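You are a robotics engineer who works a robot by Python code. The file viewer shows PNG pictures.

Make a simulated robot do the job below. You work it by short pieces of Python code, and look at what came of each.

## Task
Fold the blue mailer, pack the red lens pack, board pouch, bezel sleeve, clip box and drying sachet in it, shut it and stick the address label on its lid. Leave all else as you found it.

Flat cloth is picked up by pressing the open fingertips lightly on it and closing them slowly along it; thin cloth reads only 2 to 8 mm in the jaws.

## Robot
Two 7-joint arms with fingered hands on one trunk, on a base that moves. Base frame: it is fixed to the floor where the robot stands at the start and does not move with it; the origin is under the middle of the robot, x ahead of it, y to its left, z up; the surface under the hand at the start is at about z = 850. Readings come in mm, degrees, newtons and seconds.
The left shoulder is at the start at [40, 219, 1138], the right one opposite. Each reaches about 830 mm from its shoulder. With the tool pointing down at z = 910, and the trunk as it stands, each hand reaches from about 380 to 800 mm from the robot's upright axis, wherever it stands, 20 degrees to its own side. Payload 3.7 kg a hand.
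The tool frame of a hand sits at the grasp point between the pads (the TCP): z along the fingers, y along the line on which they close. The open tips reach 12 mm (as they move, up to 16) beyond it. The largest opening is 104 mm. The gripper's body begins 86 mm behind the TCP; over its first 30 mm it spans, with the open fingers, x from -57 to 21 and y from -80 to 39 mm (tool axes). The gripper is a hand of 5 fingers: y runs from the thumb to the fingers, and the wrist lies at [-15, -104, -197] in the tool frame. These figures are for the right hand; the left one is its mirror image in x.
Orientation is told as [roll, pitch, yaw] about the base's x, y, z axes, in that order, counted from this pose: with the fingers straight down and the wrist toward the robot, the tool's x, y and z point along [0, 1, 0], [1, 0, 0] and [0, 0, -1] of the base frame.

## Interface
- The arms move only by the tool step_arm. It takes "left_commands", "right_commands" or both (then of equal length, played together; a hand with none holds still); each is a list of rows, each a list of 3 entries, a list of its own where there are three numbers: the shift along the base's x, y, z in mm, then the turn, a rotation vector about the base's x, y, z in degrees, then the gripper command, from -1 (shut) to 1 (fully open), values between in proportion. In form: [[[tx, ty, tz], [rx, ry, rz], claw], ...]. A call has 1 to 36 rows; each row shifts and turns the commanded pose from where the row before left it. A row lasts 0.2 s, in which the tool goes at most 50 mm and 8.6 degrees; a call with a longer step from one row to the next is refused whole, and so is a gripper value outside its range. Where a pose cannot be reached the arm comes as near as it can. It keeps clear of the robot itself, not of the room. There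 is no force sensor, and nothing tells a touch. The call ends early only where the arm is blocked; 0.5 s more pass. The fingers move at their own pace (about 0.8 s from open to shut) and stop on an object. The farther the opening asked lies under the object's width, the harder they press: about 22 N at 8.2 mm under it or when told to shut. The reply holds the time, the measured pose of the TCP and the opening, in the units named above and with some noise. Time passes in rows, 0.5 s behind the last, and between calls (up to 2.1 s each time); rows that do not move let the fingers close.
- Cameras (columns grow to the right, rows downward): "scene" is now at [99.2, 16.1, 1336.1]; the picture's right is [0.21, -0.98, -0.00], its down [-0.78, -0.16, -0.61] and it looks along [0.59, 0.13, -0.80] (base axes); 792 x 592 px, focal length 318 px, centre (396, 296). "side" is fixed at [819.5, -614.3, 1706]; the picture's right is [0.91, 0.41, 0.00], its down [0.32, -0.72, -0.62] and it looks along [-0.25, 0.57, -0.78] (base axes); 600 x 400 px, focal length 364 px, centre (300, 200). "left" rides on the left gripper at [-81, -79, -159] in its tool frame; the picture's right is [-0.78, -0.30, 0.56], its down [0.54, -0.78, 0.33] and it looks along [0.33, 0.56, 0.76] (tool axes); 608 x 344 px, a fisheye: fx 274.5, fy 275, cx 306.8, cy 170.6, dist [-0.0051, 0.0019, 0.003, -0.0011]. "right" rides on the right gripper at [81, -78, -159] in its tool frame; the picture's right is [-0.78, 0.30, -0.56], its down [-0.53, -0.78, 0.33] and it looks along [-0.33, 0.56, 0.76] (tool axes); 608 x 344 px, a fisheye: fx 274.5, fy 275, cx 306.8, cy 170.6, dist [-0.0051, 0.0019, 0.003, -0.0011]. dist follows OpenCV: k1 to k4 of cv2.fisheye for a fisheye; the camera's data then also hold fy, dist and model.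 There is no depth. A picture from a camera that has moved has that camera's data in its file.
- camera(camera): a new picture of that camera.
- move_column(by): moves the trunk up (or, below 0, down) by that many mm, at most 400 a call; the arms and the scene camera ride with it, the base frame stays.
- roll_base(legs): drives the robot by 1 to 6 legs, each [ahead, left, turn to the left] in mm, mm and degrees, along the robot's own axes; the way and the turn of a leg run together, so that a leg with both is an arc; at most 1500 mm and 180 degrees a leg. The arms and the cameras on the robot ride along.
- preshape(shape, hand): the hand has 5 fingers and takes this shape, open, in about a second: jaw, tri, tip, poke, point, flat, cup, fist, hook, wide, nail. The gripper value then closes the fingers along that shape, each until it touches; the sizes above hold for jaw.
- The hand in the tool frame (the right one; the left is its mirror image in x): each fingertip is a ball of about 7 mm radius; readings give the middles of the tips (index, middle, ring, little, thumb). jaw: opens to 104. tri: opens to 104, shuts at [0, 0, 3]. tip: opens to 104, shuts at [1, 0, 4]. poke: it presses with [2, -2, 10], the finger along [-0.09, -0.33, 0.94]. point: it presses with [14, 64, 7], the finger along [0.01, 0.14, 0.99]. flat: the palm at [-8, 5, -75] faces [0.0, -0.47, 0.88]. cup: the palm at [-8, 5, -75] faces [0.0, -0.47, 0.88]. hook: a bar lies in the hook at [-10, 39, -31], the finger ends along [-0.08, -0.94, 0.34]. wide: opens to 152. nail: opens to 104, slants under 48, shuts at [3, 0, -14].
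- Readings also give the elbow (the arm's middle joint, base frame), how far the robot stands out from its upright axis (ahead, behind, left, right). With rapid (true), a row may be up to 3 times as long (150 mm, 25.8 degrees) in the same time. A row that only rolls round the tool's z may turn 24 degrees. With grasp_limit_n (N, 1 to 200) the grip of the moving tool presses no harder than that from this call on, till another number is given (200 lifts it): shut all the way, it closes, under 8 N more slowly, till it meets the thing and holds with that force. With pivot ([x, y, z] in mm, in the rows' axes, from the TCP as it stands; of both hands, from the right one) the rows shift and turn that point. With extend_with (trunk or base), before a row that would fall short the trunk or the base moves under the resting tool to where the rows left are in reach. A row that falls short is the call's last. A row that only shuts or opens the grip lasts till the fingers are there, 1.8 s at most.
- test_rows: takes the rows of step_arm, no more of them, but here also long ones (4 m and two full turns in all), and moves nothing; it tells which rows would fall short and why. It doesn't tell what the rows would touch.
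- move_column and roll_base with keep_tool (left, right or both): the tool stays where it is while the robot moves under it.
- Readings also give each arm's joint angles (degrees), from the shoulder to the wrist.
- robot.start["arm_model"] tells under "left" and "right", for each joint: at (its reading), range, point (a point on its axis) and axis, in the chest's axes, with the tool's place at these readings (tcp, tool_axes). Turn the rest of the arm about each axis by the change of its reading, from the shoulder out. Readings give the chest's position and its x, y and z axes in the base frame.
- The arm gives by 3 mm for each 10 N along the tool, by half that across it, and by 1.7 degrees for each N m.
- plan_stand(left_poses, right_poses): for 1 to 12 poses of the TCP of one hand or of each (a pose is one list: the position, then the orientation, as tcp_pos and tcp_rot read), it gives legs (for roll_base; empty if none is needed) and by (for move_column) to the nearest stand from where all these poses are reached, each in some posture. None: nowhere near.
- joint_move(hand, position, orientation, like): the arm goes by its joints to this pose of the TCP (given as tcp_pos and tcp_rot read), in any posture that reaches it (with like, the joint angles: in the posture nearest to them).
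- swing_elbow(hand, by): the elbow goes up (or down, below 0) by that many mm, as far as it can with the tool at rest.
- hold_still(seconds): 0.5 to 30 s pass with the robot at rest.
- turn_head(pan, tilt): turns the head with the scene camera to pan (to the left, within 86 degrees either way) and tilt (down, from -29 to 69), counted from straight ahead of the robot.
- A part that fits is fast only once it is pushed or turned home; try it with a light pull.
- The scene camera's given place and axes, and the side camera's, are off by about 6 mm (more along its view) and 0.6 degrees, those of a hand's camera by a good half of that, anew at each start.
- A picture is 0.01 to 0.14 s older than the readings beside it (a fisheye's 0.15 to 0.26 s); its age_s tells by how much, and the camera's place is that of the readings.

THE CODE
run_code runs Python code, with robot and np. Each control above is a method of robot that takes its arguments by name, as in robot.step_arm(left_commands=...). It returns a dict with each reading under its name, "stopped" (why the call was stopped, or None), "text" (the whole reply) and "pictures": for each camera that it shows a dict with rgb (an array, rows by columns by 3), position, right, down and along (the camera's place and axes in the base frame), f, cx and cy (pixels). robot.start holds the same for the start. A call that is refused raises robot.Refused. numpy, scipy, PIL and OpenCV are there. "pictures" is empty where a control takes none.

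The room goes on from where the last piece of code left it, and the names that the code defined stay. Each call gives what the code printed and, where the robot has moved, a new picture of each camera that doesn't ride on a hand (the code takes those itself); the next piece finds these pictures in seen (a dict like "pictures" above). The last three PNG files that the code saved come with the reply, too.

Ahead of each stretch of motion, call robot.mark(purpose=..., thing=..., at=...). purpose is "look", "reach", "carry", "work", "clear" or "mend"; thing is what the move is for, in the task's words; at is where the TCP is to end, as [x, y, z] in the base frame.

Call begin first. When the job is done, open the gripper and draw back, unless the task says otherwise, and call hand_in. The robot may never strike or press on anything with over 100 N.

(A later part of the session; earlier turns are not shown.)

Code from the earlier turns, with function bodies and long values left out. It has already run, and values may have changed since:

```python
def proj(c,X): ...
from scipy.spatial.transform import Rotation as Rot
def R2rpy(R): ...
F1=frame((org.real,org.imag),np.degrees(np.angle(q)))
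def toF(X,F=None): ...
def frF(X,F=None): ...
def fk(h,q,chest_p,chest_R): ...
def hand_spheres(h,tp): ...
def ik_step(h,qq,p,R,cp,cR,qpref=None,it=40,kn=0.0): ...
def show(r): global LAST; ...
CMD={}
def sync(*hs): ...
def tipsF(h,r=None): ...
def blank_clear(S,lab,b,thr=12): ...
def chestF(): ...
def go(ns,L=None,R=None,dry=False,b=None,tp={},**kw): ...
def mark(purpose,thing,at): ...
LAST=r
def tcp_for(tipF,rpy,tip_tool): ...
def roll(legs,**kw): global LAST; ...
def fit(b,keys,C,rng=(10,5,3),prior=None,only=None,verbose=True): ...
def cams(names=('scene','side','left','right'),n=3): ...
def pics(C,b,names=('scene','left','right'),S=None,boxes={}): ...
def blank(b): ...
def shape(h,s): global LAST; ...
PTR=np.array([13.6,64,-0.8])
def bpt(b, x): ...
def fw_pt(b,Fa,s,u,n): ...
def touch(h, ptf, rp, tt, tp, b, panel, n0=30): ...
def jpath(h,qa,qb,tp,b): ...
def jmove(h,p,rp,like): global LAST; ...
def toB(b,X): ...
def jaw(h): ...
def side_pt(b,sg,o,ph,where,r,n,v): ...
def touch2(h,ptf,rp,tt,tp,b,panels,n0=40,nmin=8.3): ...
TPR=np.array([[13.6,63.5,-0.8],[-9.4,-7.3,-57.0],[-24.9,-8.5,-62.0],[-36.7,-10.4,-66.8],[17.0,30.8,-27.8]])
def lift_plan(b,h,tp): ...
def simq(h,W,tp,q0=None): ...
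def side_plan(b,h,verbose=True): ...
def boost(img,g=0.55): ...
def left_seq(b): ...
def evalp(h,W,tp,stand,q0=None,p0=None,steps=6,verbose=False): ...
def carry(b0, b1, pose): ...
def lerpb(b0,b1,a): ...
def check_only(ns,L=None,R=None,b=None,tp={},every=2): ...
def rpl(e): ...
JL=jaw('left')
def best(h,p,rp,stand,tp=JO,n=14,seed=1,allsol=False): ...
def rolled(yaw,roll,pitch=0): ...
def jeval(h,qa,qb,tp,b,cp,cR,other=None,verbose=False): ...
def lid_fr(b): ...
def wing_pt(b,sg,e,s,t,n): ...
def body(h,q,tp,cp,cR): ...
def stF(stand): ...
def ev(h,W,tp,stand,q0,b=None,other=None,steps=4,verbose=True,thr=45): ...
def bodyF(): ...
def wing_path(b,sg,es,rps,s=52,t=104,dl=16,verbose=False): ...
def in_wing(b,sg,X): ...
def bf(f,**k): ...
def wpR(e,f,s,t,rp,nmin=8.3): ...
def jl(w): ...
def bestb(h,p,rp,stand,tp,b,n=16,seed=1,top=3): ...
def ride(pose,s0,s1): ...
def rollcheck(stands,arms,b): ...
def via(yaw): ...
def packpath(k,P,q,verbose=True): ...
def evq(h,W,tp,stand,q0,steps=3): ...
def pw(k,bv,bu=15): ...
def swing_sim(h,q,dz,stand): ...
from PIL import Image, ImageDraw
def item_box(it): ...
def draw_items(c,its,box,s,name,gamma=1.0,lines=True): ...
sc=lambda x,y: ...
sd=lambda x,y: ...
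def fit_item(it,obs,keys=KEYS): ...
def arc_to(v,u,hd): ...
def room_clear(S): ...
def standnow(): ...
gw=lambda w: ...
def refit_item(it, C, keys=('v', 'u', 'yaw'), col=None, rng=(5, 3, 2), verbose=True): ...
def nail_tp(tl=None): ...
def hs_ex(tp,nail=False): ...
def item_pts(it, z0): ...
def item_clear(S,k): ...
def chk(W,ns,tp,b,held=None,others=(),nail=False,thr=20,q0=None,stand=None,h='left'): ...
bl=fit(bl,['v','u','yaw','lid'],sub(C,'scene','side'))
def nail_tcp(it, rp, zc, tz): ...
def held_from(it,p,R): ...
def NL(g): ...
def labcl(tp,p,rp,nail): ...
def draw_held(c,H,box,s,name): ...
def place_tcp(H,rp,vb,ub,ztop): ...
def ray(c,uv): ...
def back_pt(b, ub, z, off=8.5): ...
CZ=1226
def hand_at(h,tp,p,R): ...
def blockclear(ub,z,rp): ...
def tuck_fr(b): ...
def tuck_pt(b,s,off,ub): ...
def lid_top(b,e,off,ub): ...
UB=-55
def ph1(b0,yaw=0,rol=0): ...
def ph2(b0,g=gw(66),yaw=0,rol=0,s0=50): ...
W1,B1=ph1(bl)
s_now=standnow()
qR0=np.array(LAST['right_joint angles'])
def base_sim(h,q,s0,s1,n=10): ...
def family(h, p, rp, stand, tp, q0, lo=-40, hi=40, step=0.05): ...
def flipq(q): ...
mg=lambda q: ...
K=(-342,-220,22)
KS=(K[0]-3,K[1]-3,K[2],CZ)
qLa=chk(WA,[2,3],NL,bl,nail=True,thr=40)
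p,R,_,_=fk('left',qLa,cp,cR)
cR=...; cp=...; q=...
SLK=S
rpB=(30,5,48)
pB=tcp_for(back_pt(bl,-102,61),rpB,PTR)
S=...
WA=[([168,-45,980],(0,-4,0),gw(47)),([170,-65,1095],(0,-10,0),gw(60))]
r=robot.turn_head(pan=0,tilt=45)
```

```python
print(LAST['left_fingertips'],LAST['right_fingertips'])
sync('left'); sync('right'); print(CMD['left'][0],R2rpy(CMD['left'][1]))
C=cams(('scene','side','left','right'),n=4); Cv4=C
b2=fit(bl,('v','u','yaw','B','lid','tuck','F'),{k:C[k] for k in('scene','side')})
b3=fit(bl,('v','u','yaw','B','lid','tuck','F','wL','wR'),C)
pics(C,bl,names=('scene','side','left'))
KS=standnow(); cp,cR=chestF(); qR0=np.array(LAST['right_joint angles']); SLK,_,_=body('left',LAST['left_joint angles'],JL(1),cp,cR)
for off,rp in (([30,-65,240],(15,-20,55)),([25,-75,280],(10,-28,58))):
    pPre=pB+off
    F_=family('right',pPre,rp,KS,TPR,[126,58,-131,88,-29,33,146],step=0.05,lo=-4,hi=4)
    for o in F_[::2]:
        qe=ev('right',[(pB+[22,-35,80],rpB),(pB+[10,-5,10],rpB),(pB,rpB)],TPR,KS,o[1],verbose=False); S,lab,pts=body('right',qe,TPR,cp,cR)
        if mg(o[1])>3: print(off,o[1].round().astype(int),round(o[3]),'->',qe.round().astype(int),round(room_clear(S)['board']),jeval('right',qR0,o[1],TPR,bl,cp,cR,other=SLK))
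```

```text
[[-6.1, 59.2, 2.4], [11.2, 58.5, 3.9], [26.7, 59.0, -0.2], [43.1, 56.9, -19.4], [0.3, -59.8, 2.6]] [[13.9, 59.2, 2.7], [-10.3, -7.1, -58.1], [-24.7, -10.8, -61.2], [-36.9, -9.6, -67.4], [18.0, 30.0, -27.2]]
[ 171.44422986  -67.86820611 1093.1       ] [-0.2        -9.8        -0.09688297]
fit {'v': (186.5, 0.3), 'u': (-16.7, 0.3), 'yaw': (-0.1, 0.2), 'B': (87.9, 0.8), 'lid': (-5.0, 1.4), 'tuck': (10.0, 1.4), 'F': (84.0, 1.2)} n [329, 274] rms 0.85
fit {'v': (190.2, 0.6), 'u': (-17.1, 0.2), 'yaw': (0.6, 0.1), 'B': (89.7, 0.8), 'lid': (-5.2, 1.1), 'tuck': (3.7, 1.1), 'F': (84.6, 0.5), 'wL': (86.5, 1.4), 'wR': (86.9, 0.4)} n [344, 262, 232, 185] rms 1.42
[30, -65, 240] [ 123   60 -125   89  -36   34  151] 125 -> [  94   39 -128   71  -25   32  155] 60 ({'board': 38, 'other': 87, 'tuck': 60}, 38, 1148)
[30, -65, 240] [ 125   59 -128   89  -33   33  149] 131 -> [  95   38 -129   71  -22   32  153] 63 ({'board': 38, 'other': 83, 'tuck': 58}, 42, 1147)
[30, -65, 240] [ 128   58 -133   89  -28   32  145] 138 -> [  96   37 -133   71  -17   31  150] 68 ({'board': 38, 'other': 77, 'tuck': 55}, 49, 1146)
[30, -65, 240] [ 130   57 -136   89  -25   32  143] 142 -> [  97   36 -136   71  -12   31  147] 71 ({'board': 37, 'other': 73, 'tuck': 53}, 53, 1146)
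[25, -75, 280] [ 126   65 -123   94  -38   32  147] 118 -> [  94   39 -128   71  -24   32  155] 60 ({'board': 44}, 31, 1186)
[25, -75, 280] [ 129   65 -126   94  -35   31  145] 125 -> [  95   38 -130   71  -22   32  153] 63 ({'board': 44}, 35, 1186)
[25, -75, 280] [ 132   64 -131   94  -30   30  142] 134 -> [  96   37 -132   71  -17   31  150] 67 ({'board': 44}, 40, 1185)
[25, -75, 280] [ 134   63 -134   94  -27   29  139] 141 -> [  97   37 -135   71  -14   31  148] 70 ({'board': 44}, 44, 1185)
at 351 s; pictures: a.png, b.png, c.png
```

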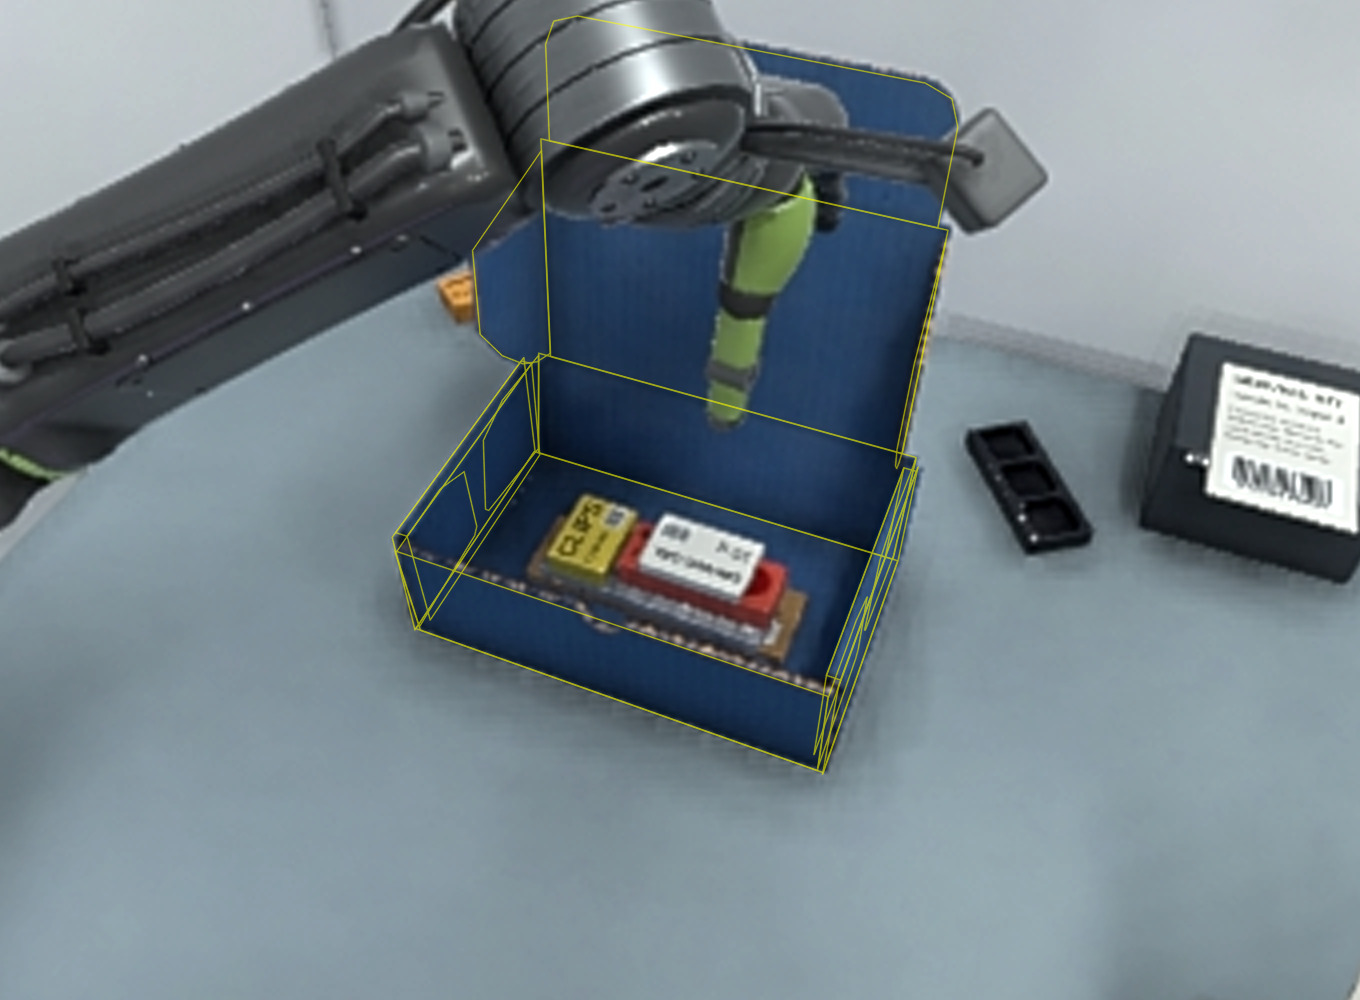

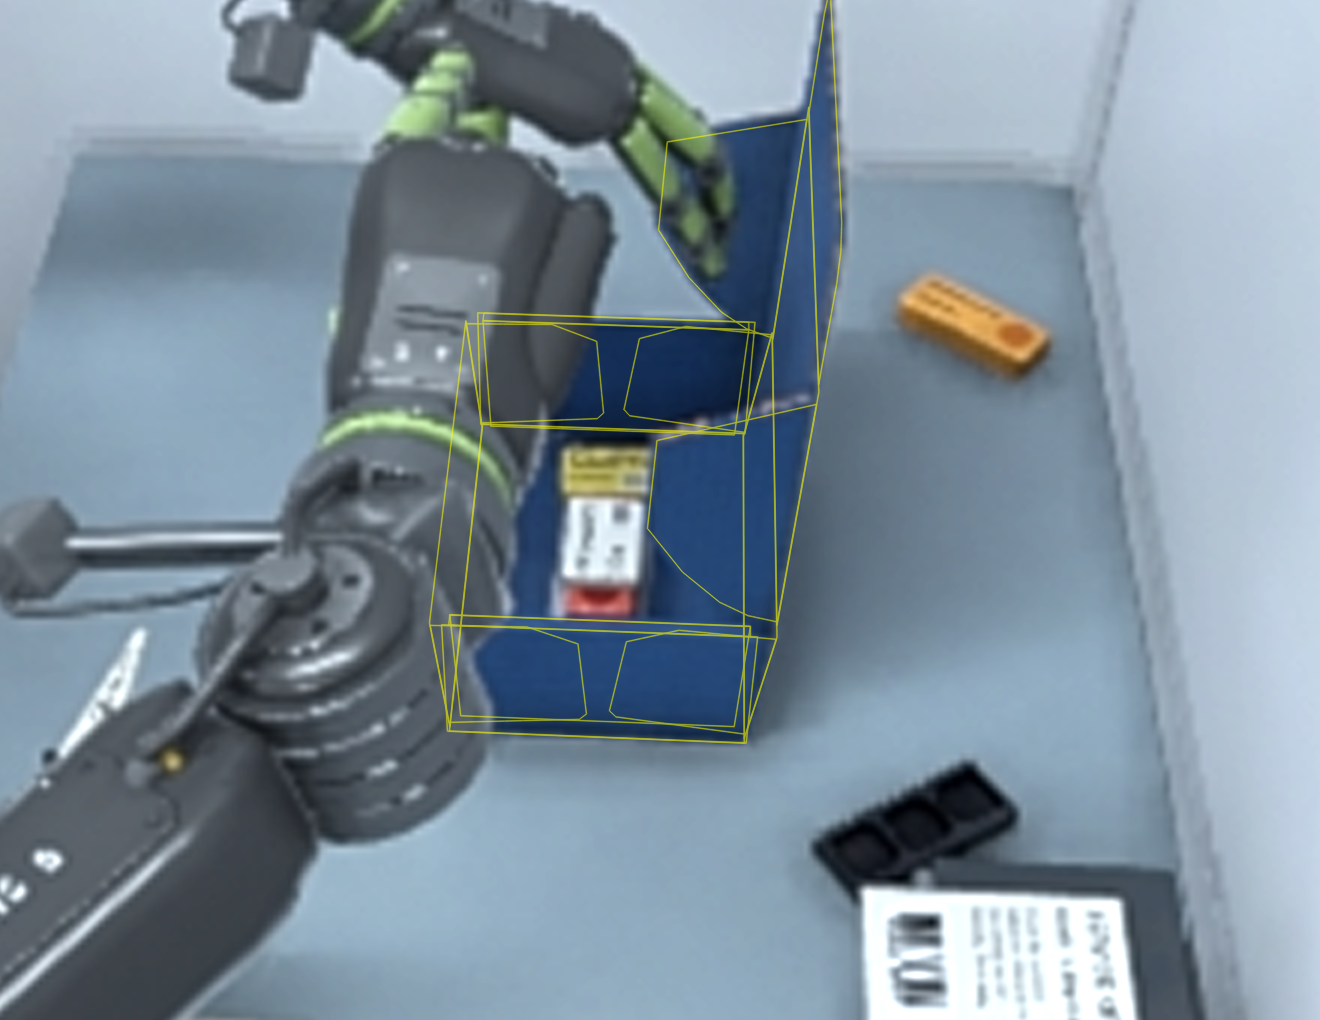

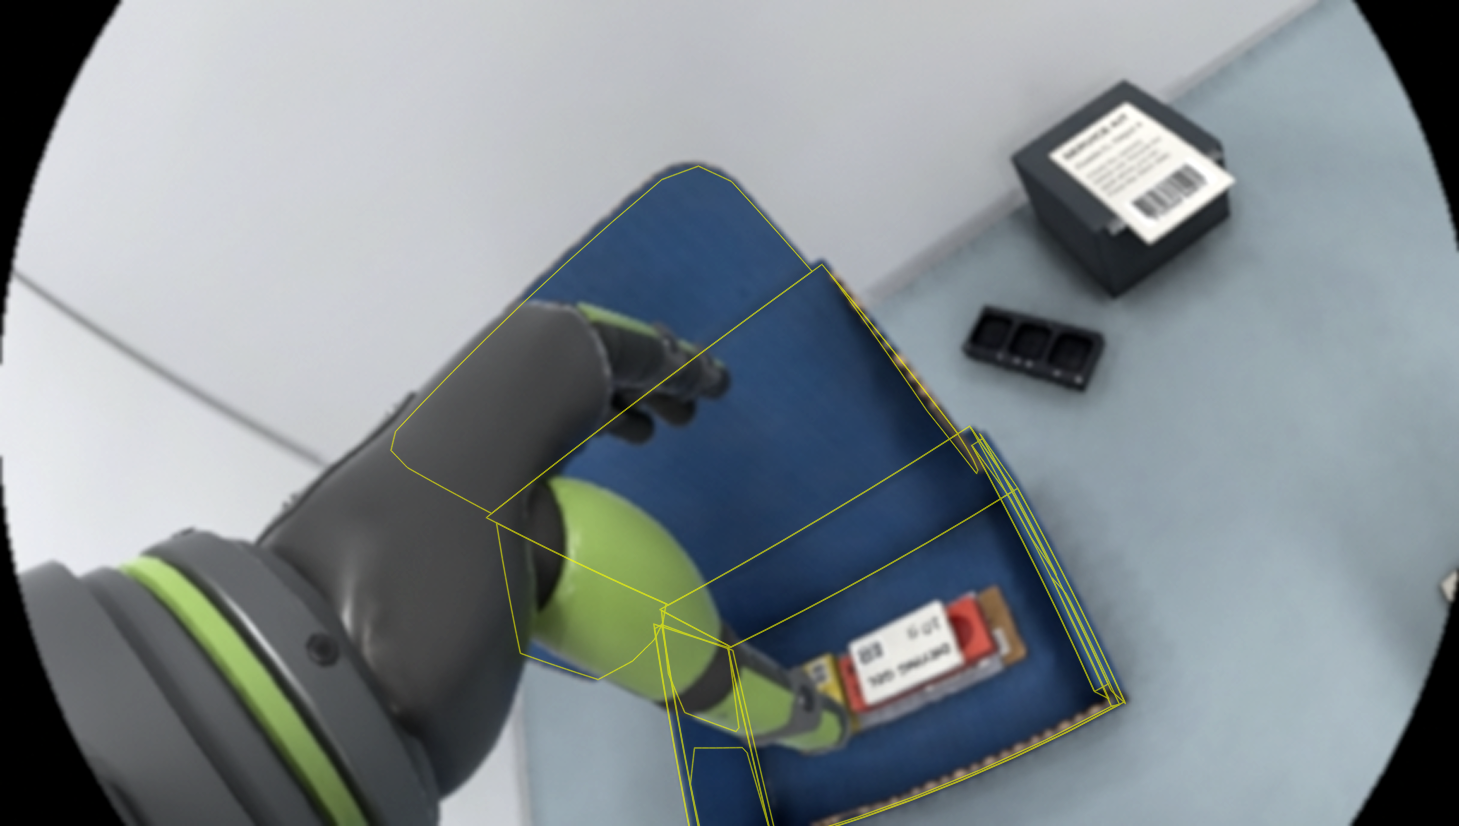

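```python
mark('reach','mailer rear wall',pB)
r=jmove('right',pB+[25,-75,280],(10,-28,58),[132,64,-131,94,-30,30,142])
print(LAST['right_fingertips'])
qR=np.array(LAST['right_joint angles'])
ev('right',[(pB+[24,-45,130],(25,-3,50)),(pB+[18,-15,40],rpB),(pB+[10,-3,3],rpB),(pB,rpB)],TPR,standnow(),qR,b=bl,thr=30)
C=cams(('scene','side','right'),n=3)
pics(C,bl,names=('scene','side','right'))
```

```text
t=355.0 stopped=None
 left: F [ 171.5  -67.9 1093.1] rpy [-0.2 -9.8 -0.1] open 96.2 jaw elb [-132.  164. 1152.] q [ 75  14 -63  99  40 -86  50]
 right: F [ 269.5 -248.4 1188.7] rpy [ 10.4 -28.1  57.8] open 0.0 point elb [  -9. -625. 1314.] q [ 131   64 -129   94  -32   30  144]
 robot F [-344. -219.] hd 22.2 chest z 1224.3
[[13.9, 59.2, 2.7], [-10.3, -7.1, -58.1], [-24.7, -10.8, -61.2], [-36.9, -9.6, -67.4], [18.0, 30.0, -27.2]]
  [ 268 -219 1039] [25 -3 50] q [ 114   48 -133   79  -26   37  154] elb [  55 -544 1302]  {}
  [ 262 -189  949] [30  5 48] q [ 100   39 -132   69  -20   37  153] elb [  82 -493 1257]  {'lid': (16, 'f0'), 'wR': (16, 'f0'), 'B': (25, 'f0'), 'eBR': (26, 'f0')}
  [ 254 -177  912] [30  5 48] q [  95   38 -130   68  -19   33  151] elb [  86 -482 1235]  {'B': (9, 'f0'), 'lid': (10, 'f0'), 'eBR': (12, 'f0'), 'wR': (11, 'f0'), 'oR': (14, 'f4'), 'sR': (16, 'f4'), 'iR': (21, 'f4')}
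  [ 244 -174  909] [30  5 48] q [  96   38 -131   71  -20   31  152] elb [  85 -485 1237]  {'B': (0, 'f0'), 'lid': (2, 'f0'), 'eBR': (4, 'f0'), 'wR': (2, 'f0'), 'oR': (6, 'f4'), 'sR': (7, 'f4'), 'iR': (13, 'f4')}
at 357 s; pictures: scene, side, a.png, b.png, c.png
```

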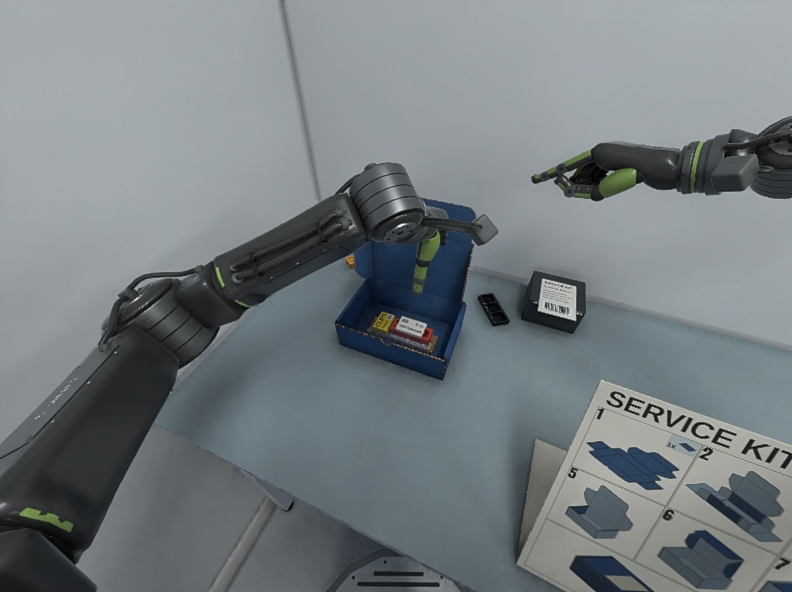

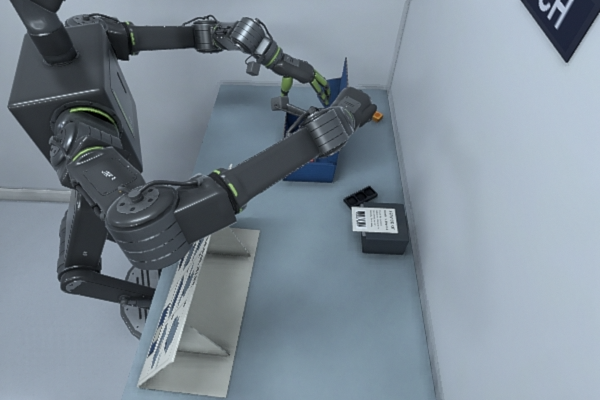

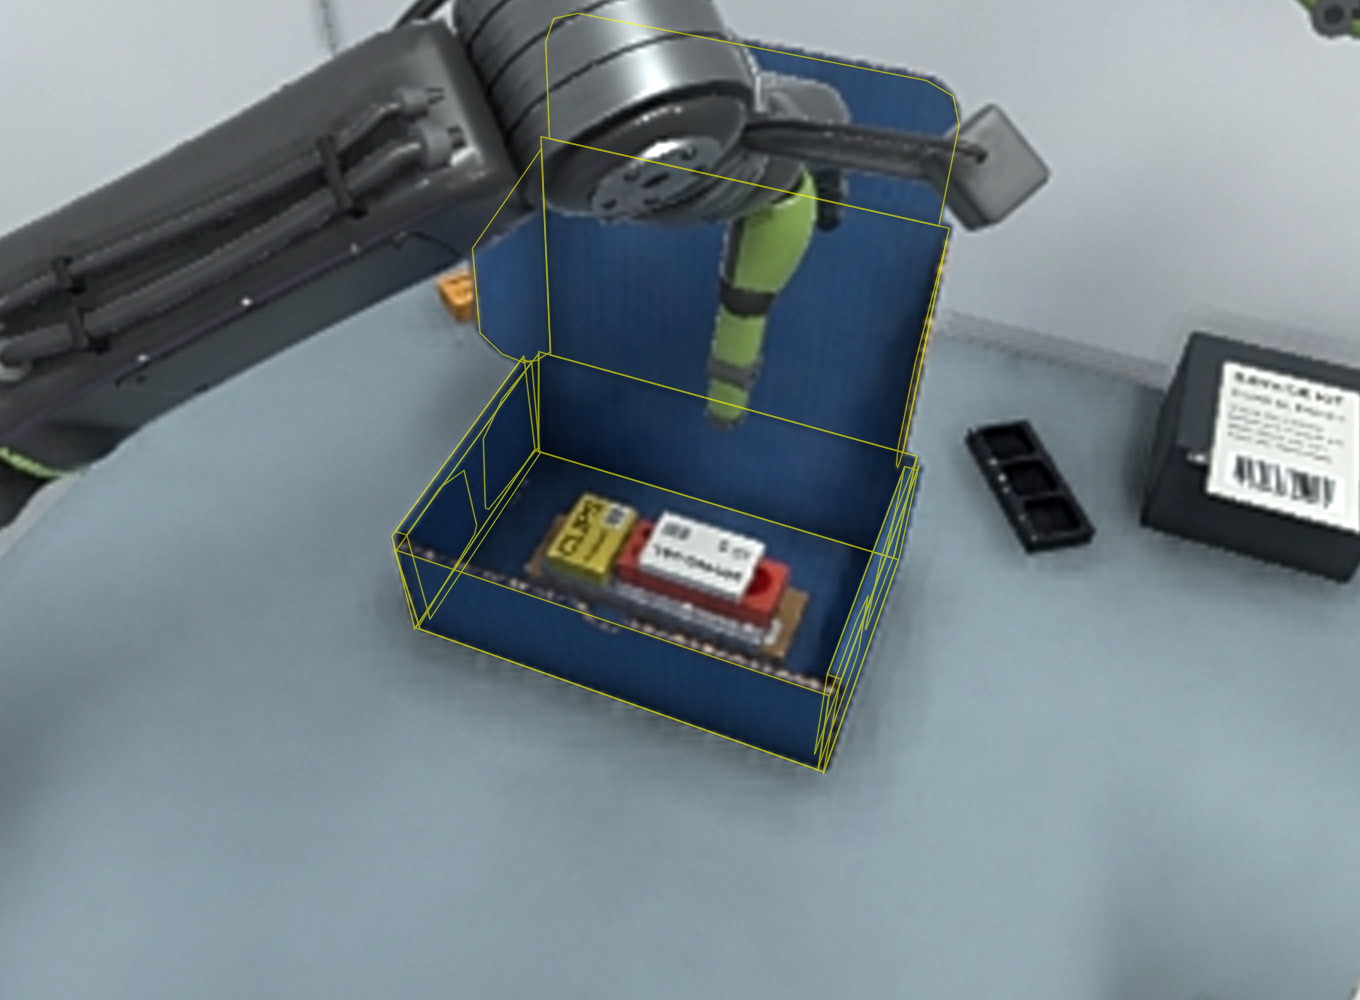

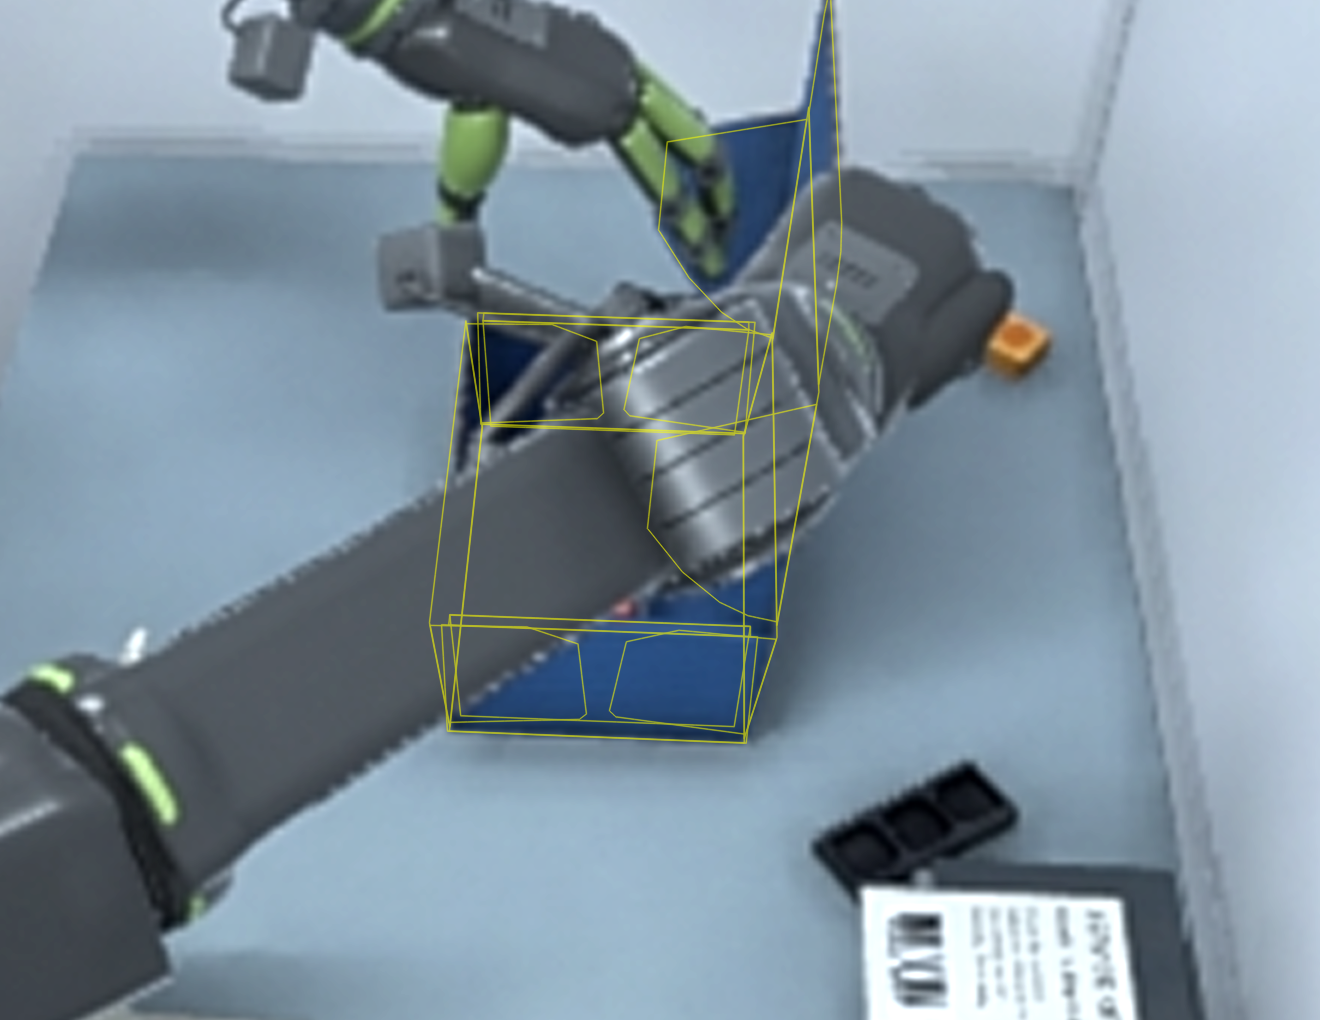

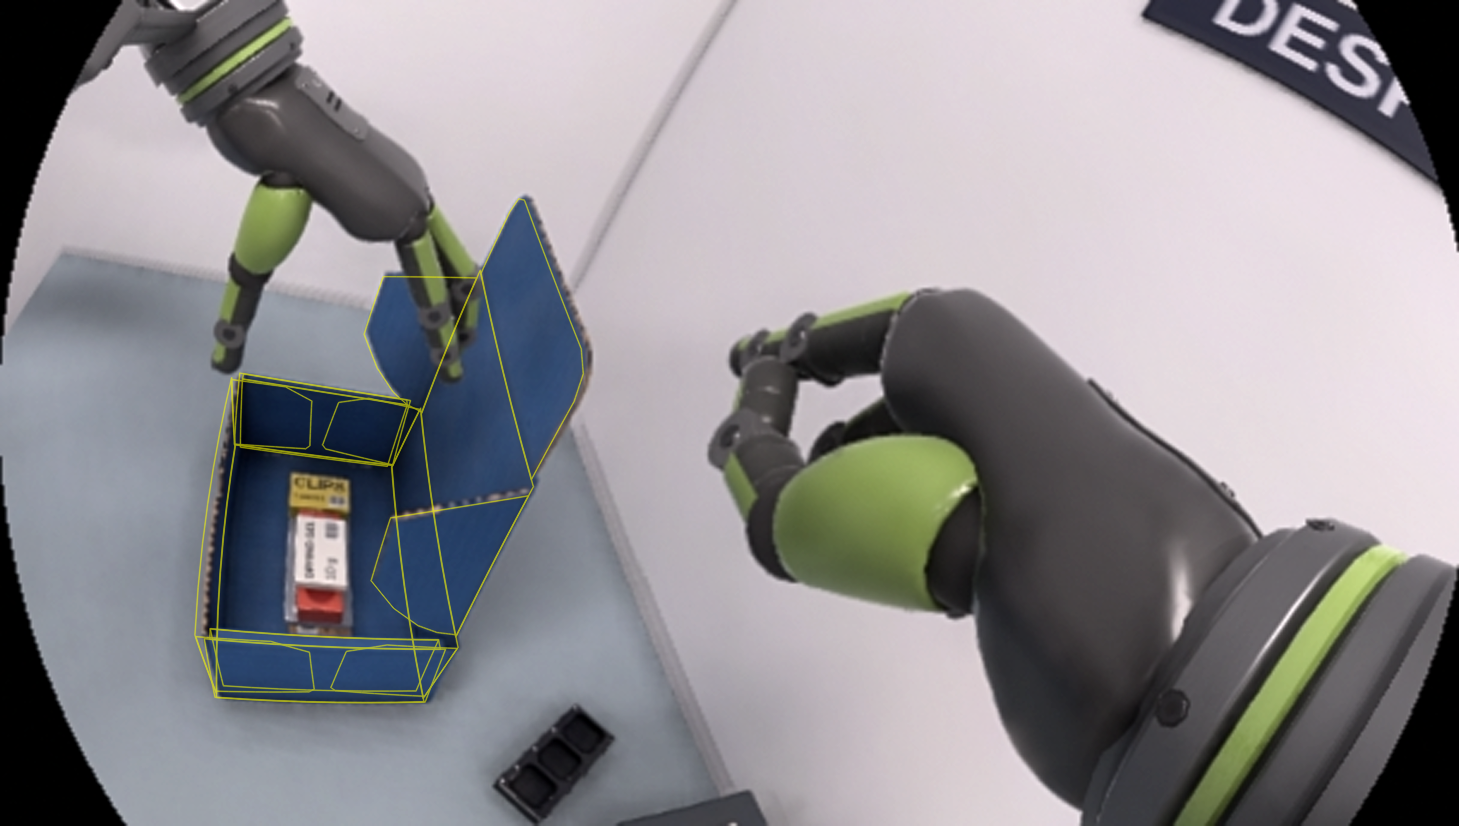

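```python
Cv5=C; c=C['right']
def zoom(c,box,s,name,gamma=0.75,marks=None):
    a=(255*(c['rgb']/255.)**gamma).astype(np.uint8); im=Image.fromarray(a).crop(box).resize((int((box[2]-box[0])*s),int((box[3]-box[1])*s)),Image.BICUBIC)
    if marks is not None:
        d=ImageDraw.Draw(im)
        for X in marks:
            u=(proj(c,frF(X))-box[:2])*s; d.ellipse([u[0]-3,u[1]-3,u[0]+3,u[1]+3],fill=(255,0,0))
    im.save(name); return im
zoom(c,(70,230,210,310),10,'a.png')
zoom(Cv4['side'],(270,150,350,195),16,'b.png')
b4=fit(bl,('v','u','yaw','B','lid','F'),{'right':c})
b5=fit(bl,('v','u','yaw','B','lid','F'),{'side':Cv4['side'],'scene':Cv4['scene']})
```

```text
fit {'v': (182.0, 0.5), 'u': (-15.3, 0.3), 'yaw': (0.1, 0.2), 'B': (78.9, 0.6), 'lid': (8.2, 0.7), 'F': (94.4, 0.5)} n [370] rms 0.84
fit {'v': (186.3, 0.3), 'u': (-16.9, 0.3), 'yaw': (0.4, 0.2), 'B': (92.4, 1.3), 'lid': (-15.1, 2.0), 'F': (84.1, 1.1)} n [81, 323] rms 0.51
at 357 s; pictures: a.png, b.png
```

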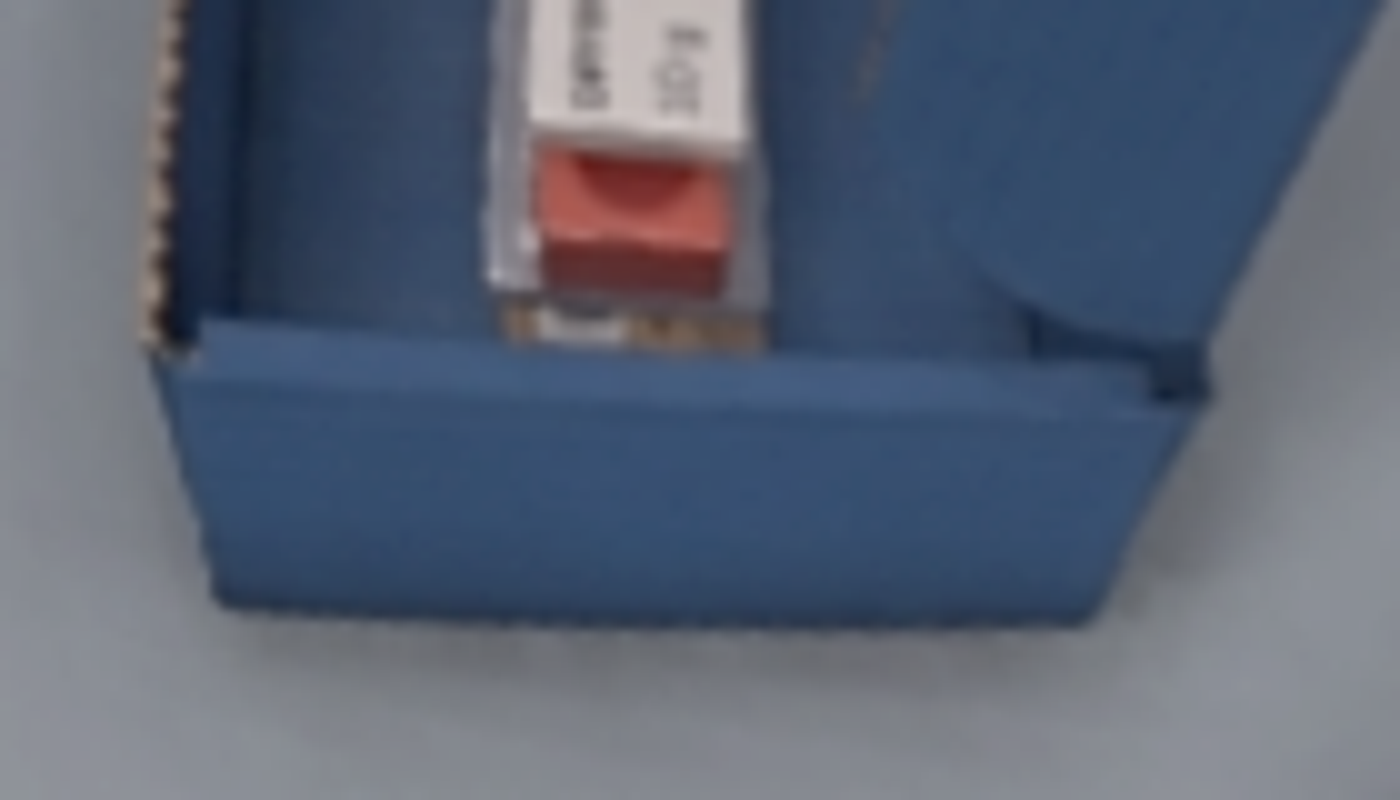

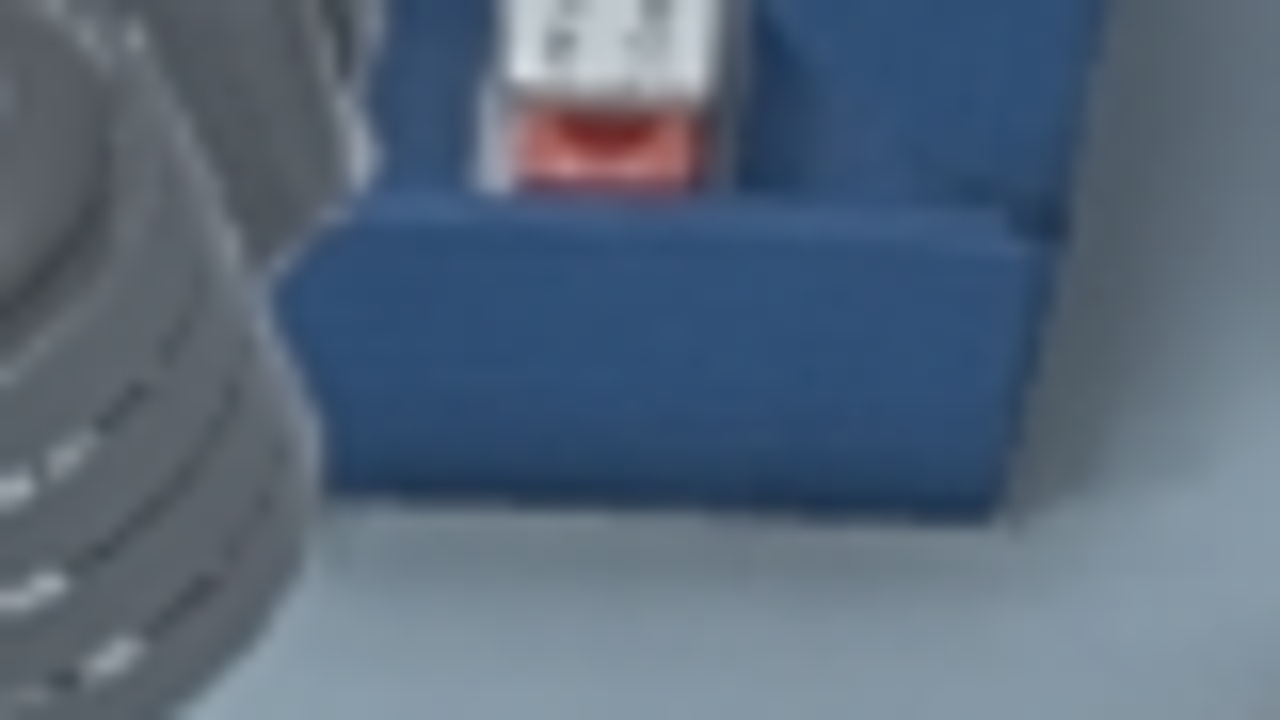

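```python
def onplane(c,uv,b,ax,val):
    o=toB(b,toF(c['position'])); d=Rot.from_euler('z',-b['yaw'],degrees=True).apply(F1[1].T@ray(c,*uv)); return o+d*(val-o[ax])/d[ax]
f=lambda x,y:(70+x/10,230+y/10)
for nm,uv,ub,z in (('bot front',f(213,603),-121,-1),('bot back',f(1092,625),-121,-1),('F top',f(152,345),-117,77),('spine f',f(202,320),-112,80),('spine b',f(1148,365),-112,80),('B top outer',f(1210,398),-118,76),('lid edge',f(1210,345),-110,80)):
    print(nm,onplane(c,uv,bl,1,ub).round(1),onplane(c,uv,bl,2,z).round(1))
g=lambda x,y:(270+x/16,150+y/16)
for nm,uv,ub,z in (('bot back',g(995,522),-121,-1),('spine b',g(1005,212),-112,80),('B top outer',g(1065,245),-118,76),('o top',g(1030,250),-121,79)):
    print(nm,onplane(Cv4['side'],uv,bl,1,ub).round(1),onplane(Cv4['side'],uv,bl,2,z).round(1))
```

```text
bot front [ -74.3 -121.     3.6] [ -74.6 -118.9   -1. ]
bot back [  80.7 -121.     1.8] [  81.5 -119.7   -1. ]
F top [ -77.6 -117.    78.3] [ -77.7 -116.2   77. ]
spine f [ -70.1 -112.    78. ] [ -69.9 -113.2   80. ]
spine b [  77.8 -112.    77.7] [  77.1 -113.4   80. ]
B top outer [  86.9 -118.    77.7] [  87.5 -117.    76. ]
lid edge [  87.9 -110.    80.5] [  88.  -109.7   80. ]
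bot back [  76.8 -121.     2.1] [  77.  -118.3   -1. ]
spine b [  73.3 -112.    78.6] [  73.2 -113.4   80. ]
B top outer [  84.4 -118.    76.7] [  84.5 -117.3   76. ]
o top [  77.9 -121.    78.1] [  77.8 -121.8   79. ]
at 357 s; pictures: none, as the robot has not moved
```

```python
bl.update(v=186.0,u=-16.5,yaw=0.0,B=85,lid=1.8,F=86.4)
PTR=np.array([13.9,59.2,2.7]); TPR=np.array(LAST['right_fingertips']); S0,lab0=hand_spheres('right',TPR)
lidsets=[{**bl},{**bl,'lid':25,'tuck':70},{**bl,'lid':50,'tuck':90},{**bl,'lid':95,'tuck':85}]
PBs=[{k:v for k,v in blank(b).items() if k in('B','lid','wR','oR','sR','tuck')} for b in lidsets]
for ub,z,rp in ((-102,48,(30,5,48)),(-102,48,(33,5,50)),(-104,48,(33,8,50)),(-102,55,(33,8,50))): print(ub,z,rp,blockclear(ub,z,rp))
rpB=(33,7,50); pB=tcp_for(back_pt(bl,-103,50),rpB,PTR)
def ph1(b0,yaw=0,rol=0):
    W=[];Bs=[]; l0=b0['lid']
    for dl,th,pit in ((0,0,-12),(0.5,15,-22),(2.5,35,-38),(5.5,58,-52),(9.5,82,-62),(5.5,62,-50),(1.5,43,-38)):
        b={**b0,'lid':l0+dl,'tuck':th}; rp=(rol,pit,yaw+b0['yaw']); W.append((tcp_for(tuck_pt(b,61,0,UB),rp,[0,-0.5,3.5]),rp,-1)); Bs.append(b)
    return W,Bs
W1,B1=ph1(bl); print(W1[0])
WR=[(pB+[24,-45,140],(26,-2,52),1),(pB+[18,-15,45],rpB,1),(pB+[10,-3,3],rpB,1)]
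pT=W1[0][0]
WL=[([195,-70,1160],(0,-12,0),gw(70)),([255,-71,1176],(0,-12,0),gw(40)),(pT+[0,0,27],(0,-12,0),gw(36))]
ns=[5,3,3]
chk(WL,ns,JL,bl,thr=30); chk(WR,ns,TPR,bl,thr=30,h='right')
go(ns,L=WL,R=WR,dry=True)
```

```text
-102 48 (30, 5, 48) ((np.float64(0.7), 'oR', np.str_('f4')), 46, 41, array([ 268., -313., 1071.]))
-102 48 (33, 5, 50) ((np.float64(2.6), 'oR', np.str_('f4')), 39, 41, array([ 281., -318., 1064.]))
-104 48 (33, 8, 50) ((np.float64(3.7), 'oR', np.str_('f4')), 40, 41, array([ 287., -314., 1072.]))
-102 55 (33, 8, 50) ((np.float64(3.9), 'oR', np.str_('f4')), 46, 48, array([ 287., -312., 1079.]))
(array([ 280.61115887,  -71.5       , 1139.90936353]), (0, -12, 0.0), -1)
  [ 195  -70 1160] [  0 -12   0] q [ 82  10 -60  91  44 -87  46] elb [-110  147 1193] step [18  0] {}
  [ 255  -71 1176] [  0 -12   0] q [ 87   2 -60  72  44 -79  38] elb [ -92  110 1217] step [25  0] {'tuck': (21, 'f1')}
  [ 281  -72 1167] [  0 -12   0] q [ 87  -1 -60  64  44 -75  35] elb [ -86   93 1219] step [11  0] {'tuck': (18, 'f4')}
  [ 271 -218 1043] [26 -2 52] q [ 112   47 -132   75  -24   42  151] elb [  59 -536 1299] step [31  6] {}
  [ 265 -188  948] [33  7 50] q [  98   37 -130   62  -17   44  151] elb [  86 -480 1246] step [37  4] {'lid': (16, 'f0'), 'wR': (16, 'f0'), 'B': (21, 'f0'), 'eBR': (22, 'f0'), 'oR': (25, 'f0'), 'sR': (28, 'f0'), 'iR': (29, 'f0')}
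  [ 257 -176  906] [33  7 50] q [  92   35 -129   60  -16   41  148] elb [  89 -468 1221] step [19  0] {'B': (10, 'f0'), 'lid': (14, 'f0'), 'eBR': (12, 'f4'), 'wR': (14, 'f0'), 'oR': (12, 'f4'), 'sR': (15, 'f4'), 'iR': (19, 'f0'), 'board': 53}
 check {'rdisp': (38, 10)} {'left': [87, -1, -60, 64, 44, -75, 35], 'right': [92, 35, -129, 60, -16, 41, 148]}
 max step {'left_commands': (25, np.float64(0.4)), 'right_commands': (37, np.float64(6.0))}
 test: ['every row is in reach']
at 359 s; pictures: scene, side
```

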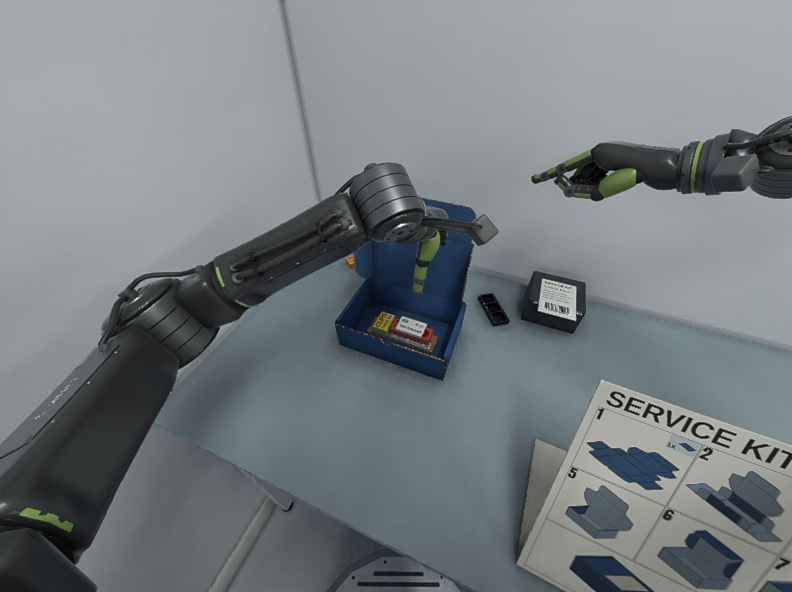

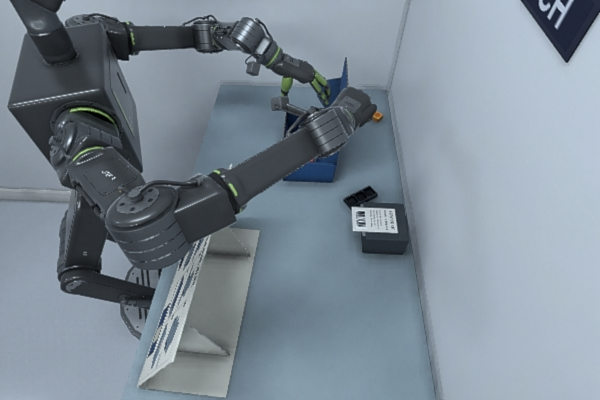

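```python
mark('reach','mailer tuck flap',pT)
go(ns,L=WL,R=WR)
print(LAST['left_fingertips'],LAST['right_fingertips'])
print(toB(bl,tipsF('right')[0]).round(1),[toB(bl,x).round(1) for x in tipsF('left')[[0,1,4]]])
S,lab,pts=body('right',LAST['right_joint angles'],TPR,*chestF()); print(room_clear(S))
C=cams(n=3); Cv6=C
pics(C,bl,names=('side','left','right'))
```

```text
t=362.4 stopped=None
 left: F [ 281.1  -71.9 1166.5] rpy [  0.1 -12.   -0.1] open 35.8 jaw elb [ -88.   93. 1222.] q [ 88  -1 -60  64  45 -75  36]
 right: F [ 257.5 -175.7  905.9] rpy [32.9  6.9 50.1] open 0.0 point elb [  84. -467. 1225.] q [  93   35 -130   62  -15   40  148]
 robot F [-344. -219.] hd 22.2 chest z 1220.9
 left joints allow a turn about the tool's z of: [60.0, -60.0]
 right joints allow a turn about the tool's z of: [20.0, -30.0]
 dev {'left': [0.5, -0.4, -0.4], 'right': [0.3, 0.8, 0.2]}
[[-5.8, 24.6, 4.5], [10.7, 23.2, 4.9], [28.5, 25.4, -0.9], [42.3, 27.1, -11.8], [0.1, -25.8, 3.6]] [[13.9, 59.2, 2.7], [-10.3, -7.1, -58.1], [-24.7, -10.8, -61.2], [-36.9, -9.6, -67.4], [18.0, 30.0, -27.2]]
[  99.5 -105.2   52.5] [array([120.1, -61.2, 315.7]), array([118.8, -44.7, 315. ]), array([ 70.6, -55.2, 306.1])]
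{'Lwall': np.float64(486.11541656893235), 'Bwall': np.float64(140.54259613378696), 'board': np.float64(54.7718005648712), 'table': np.float64(46.808567471963556), 'disp': np.float64(40.30525491235225), 'label': np.float64(48.07980527984506)}
at 362 s; pictures: scene, side, a.png, b.png, c.png
```

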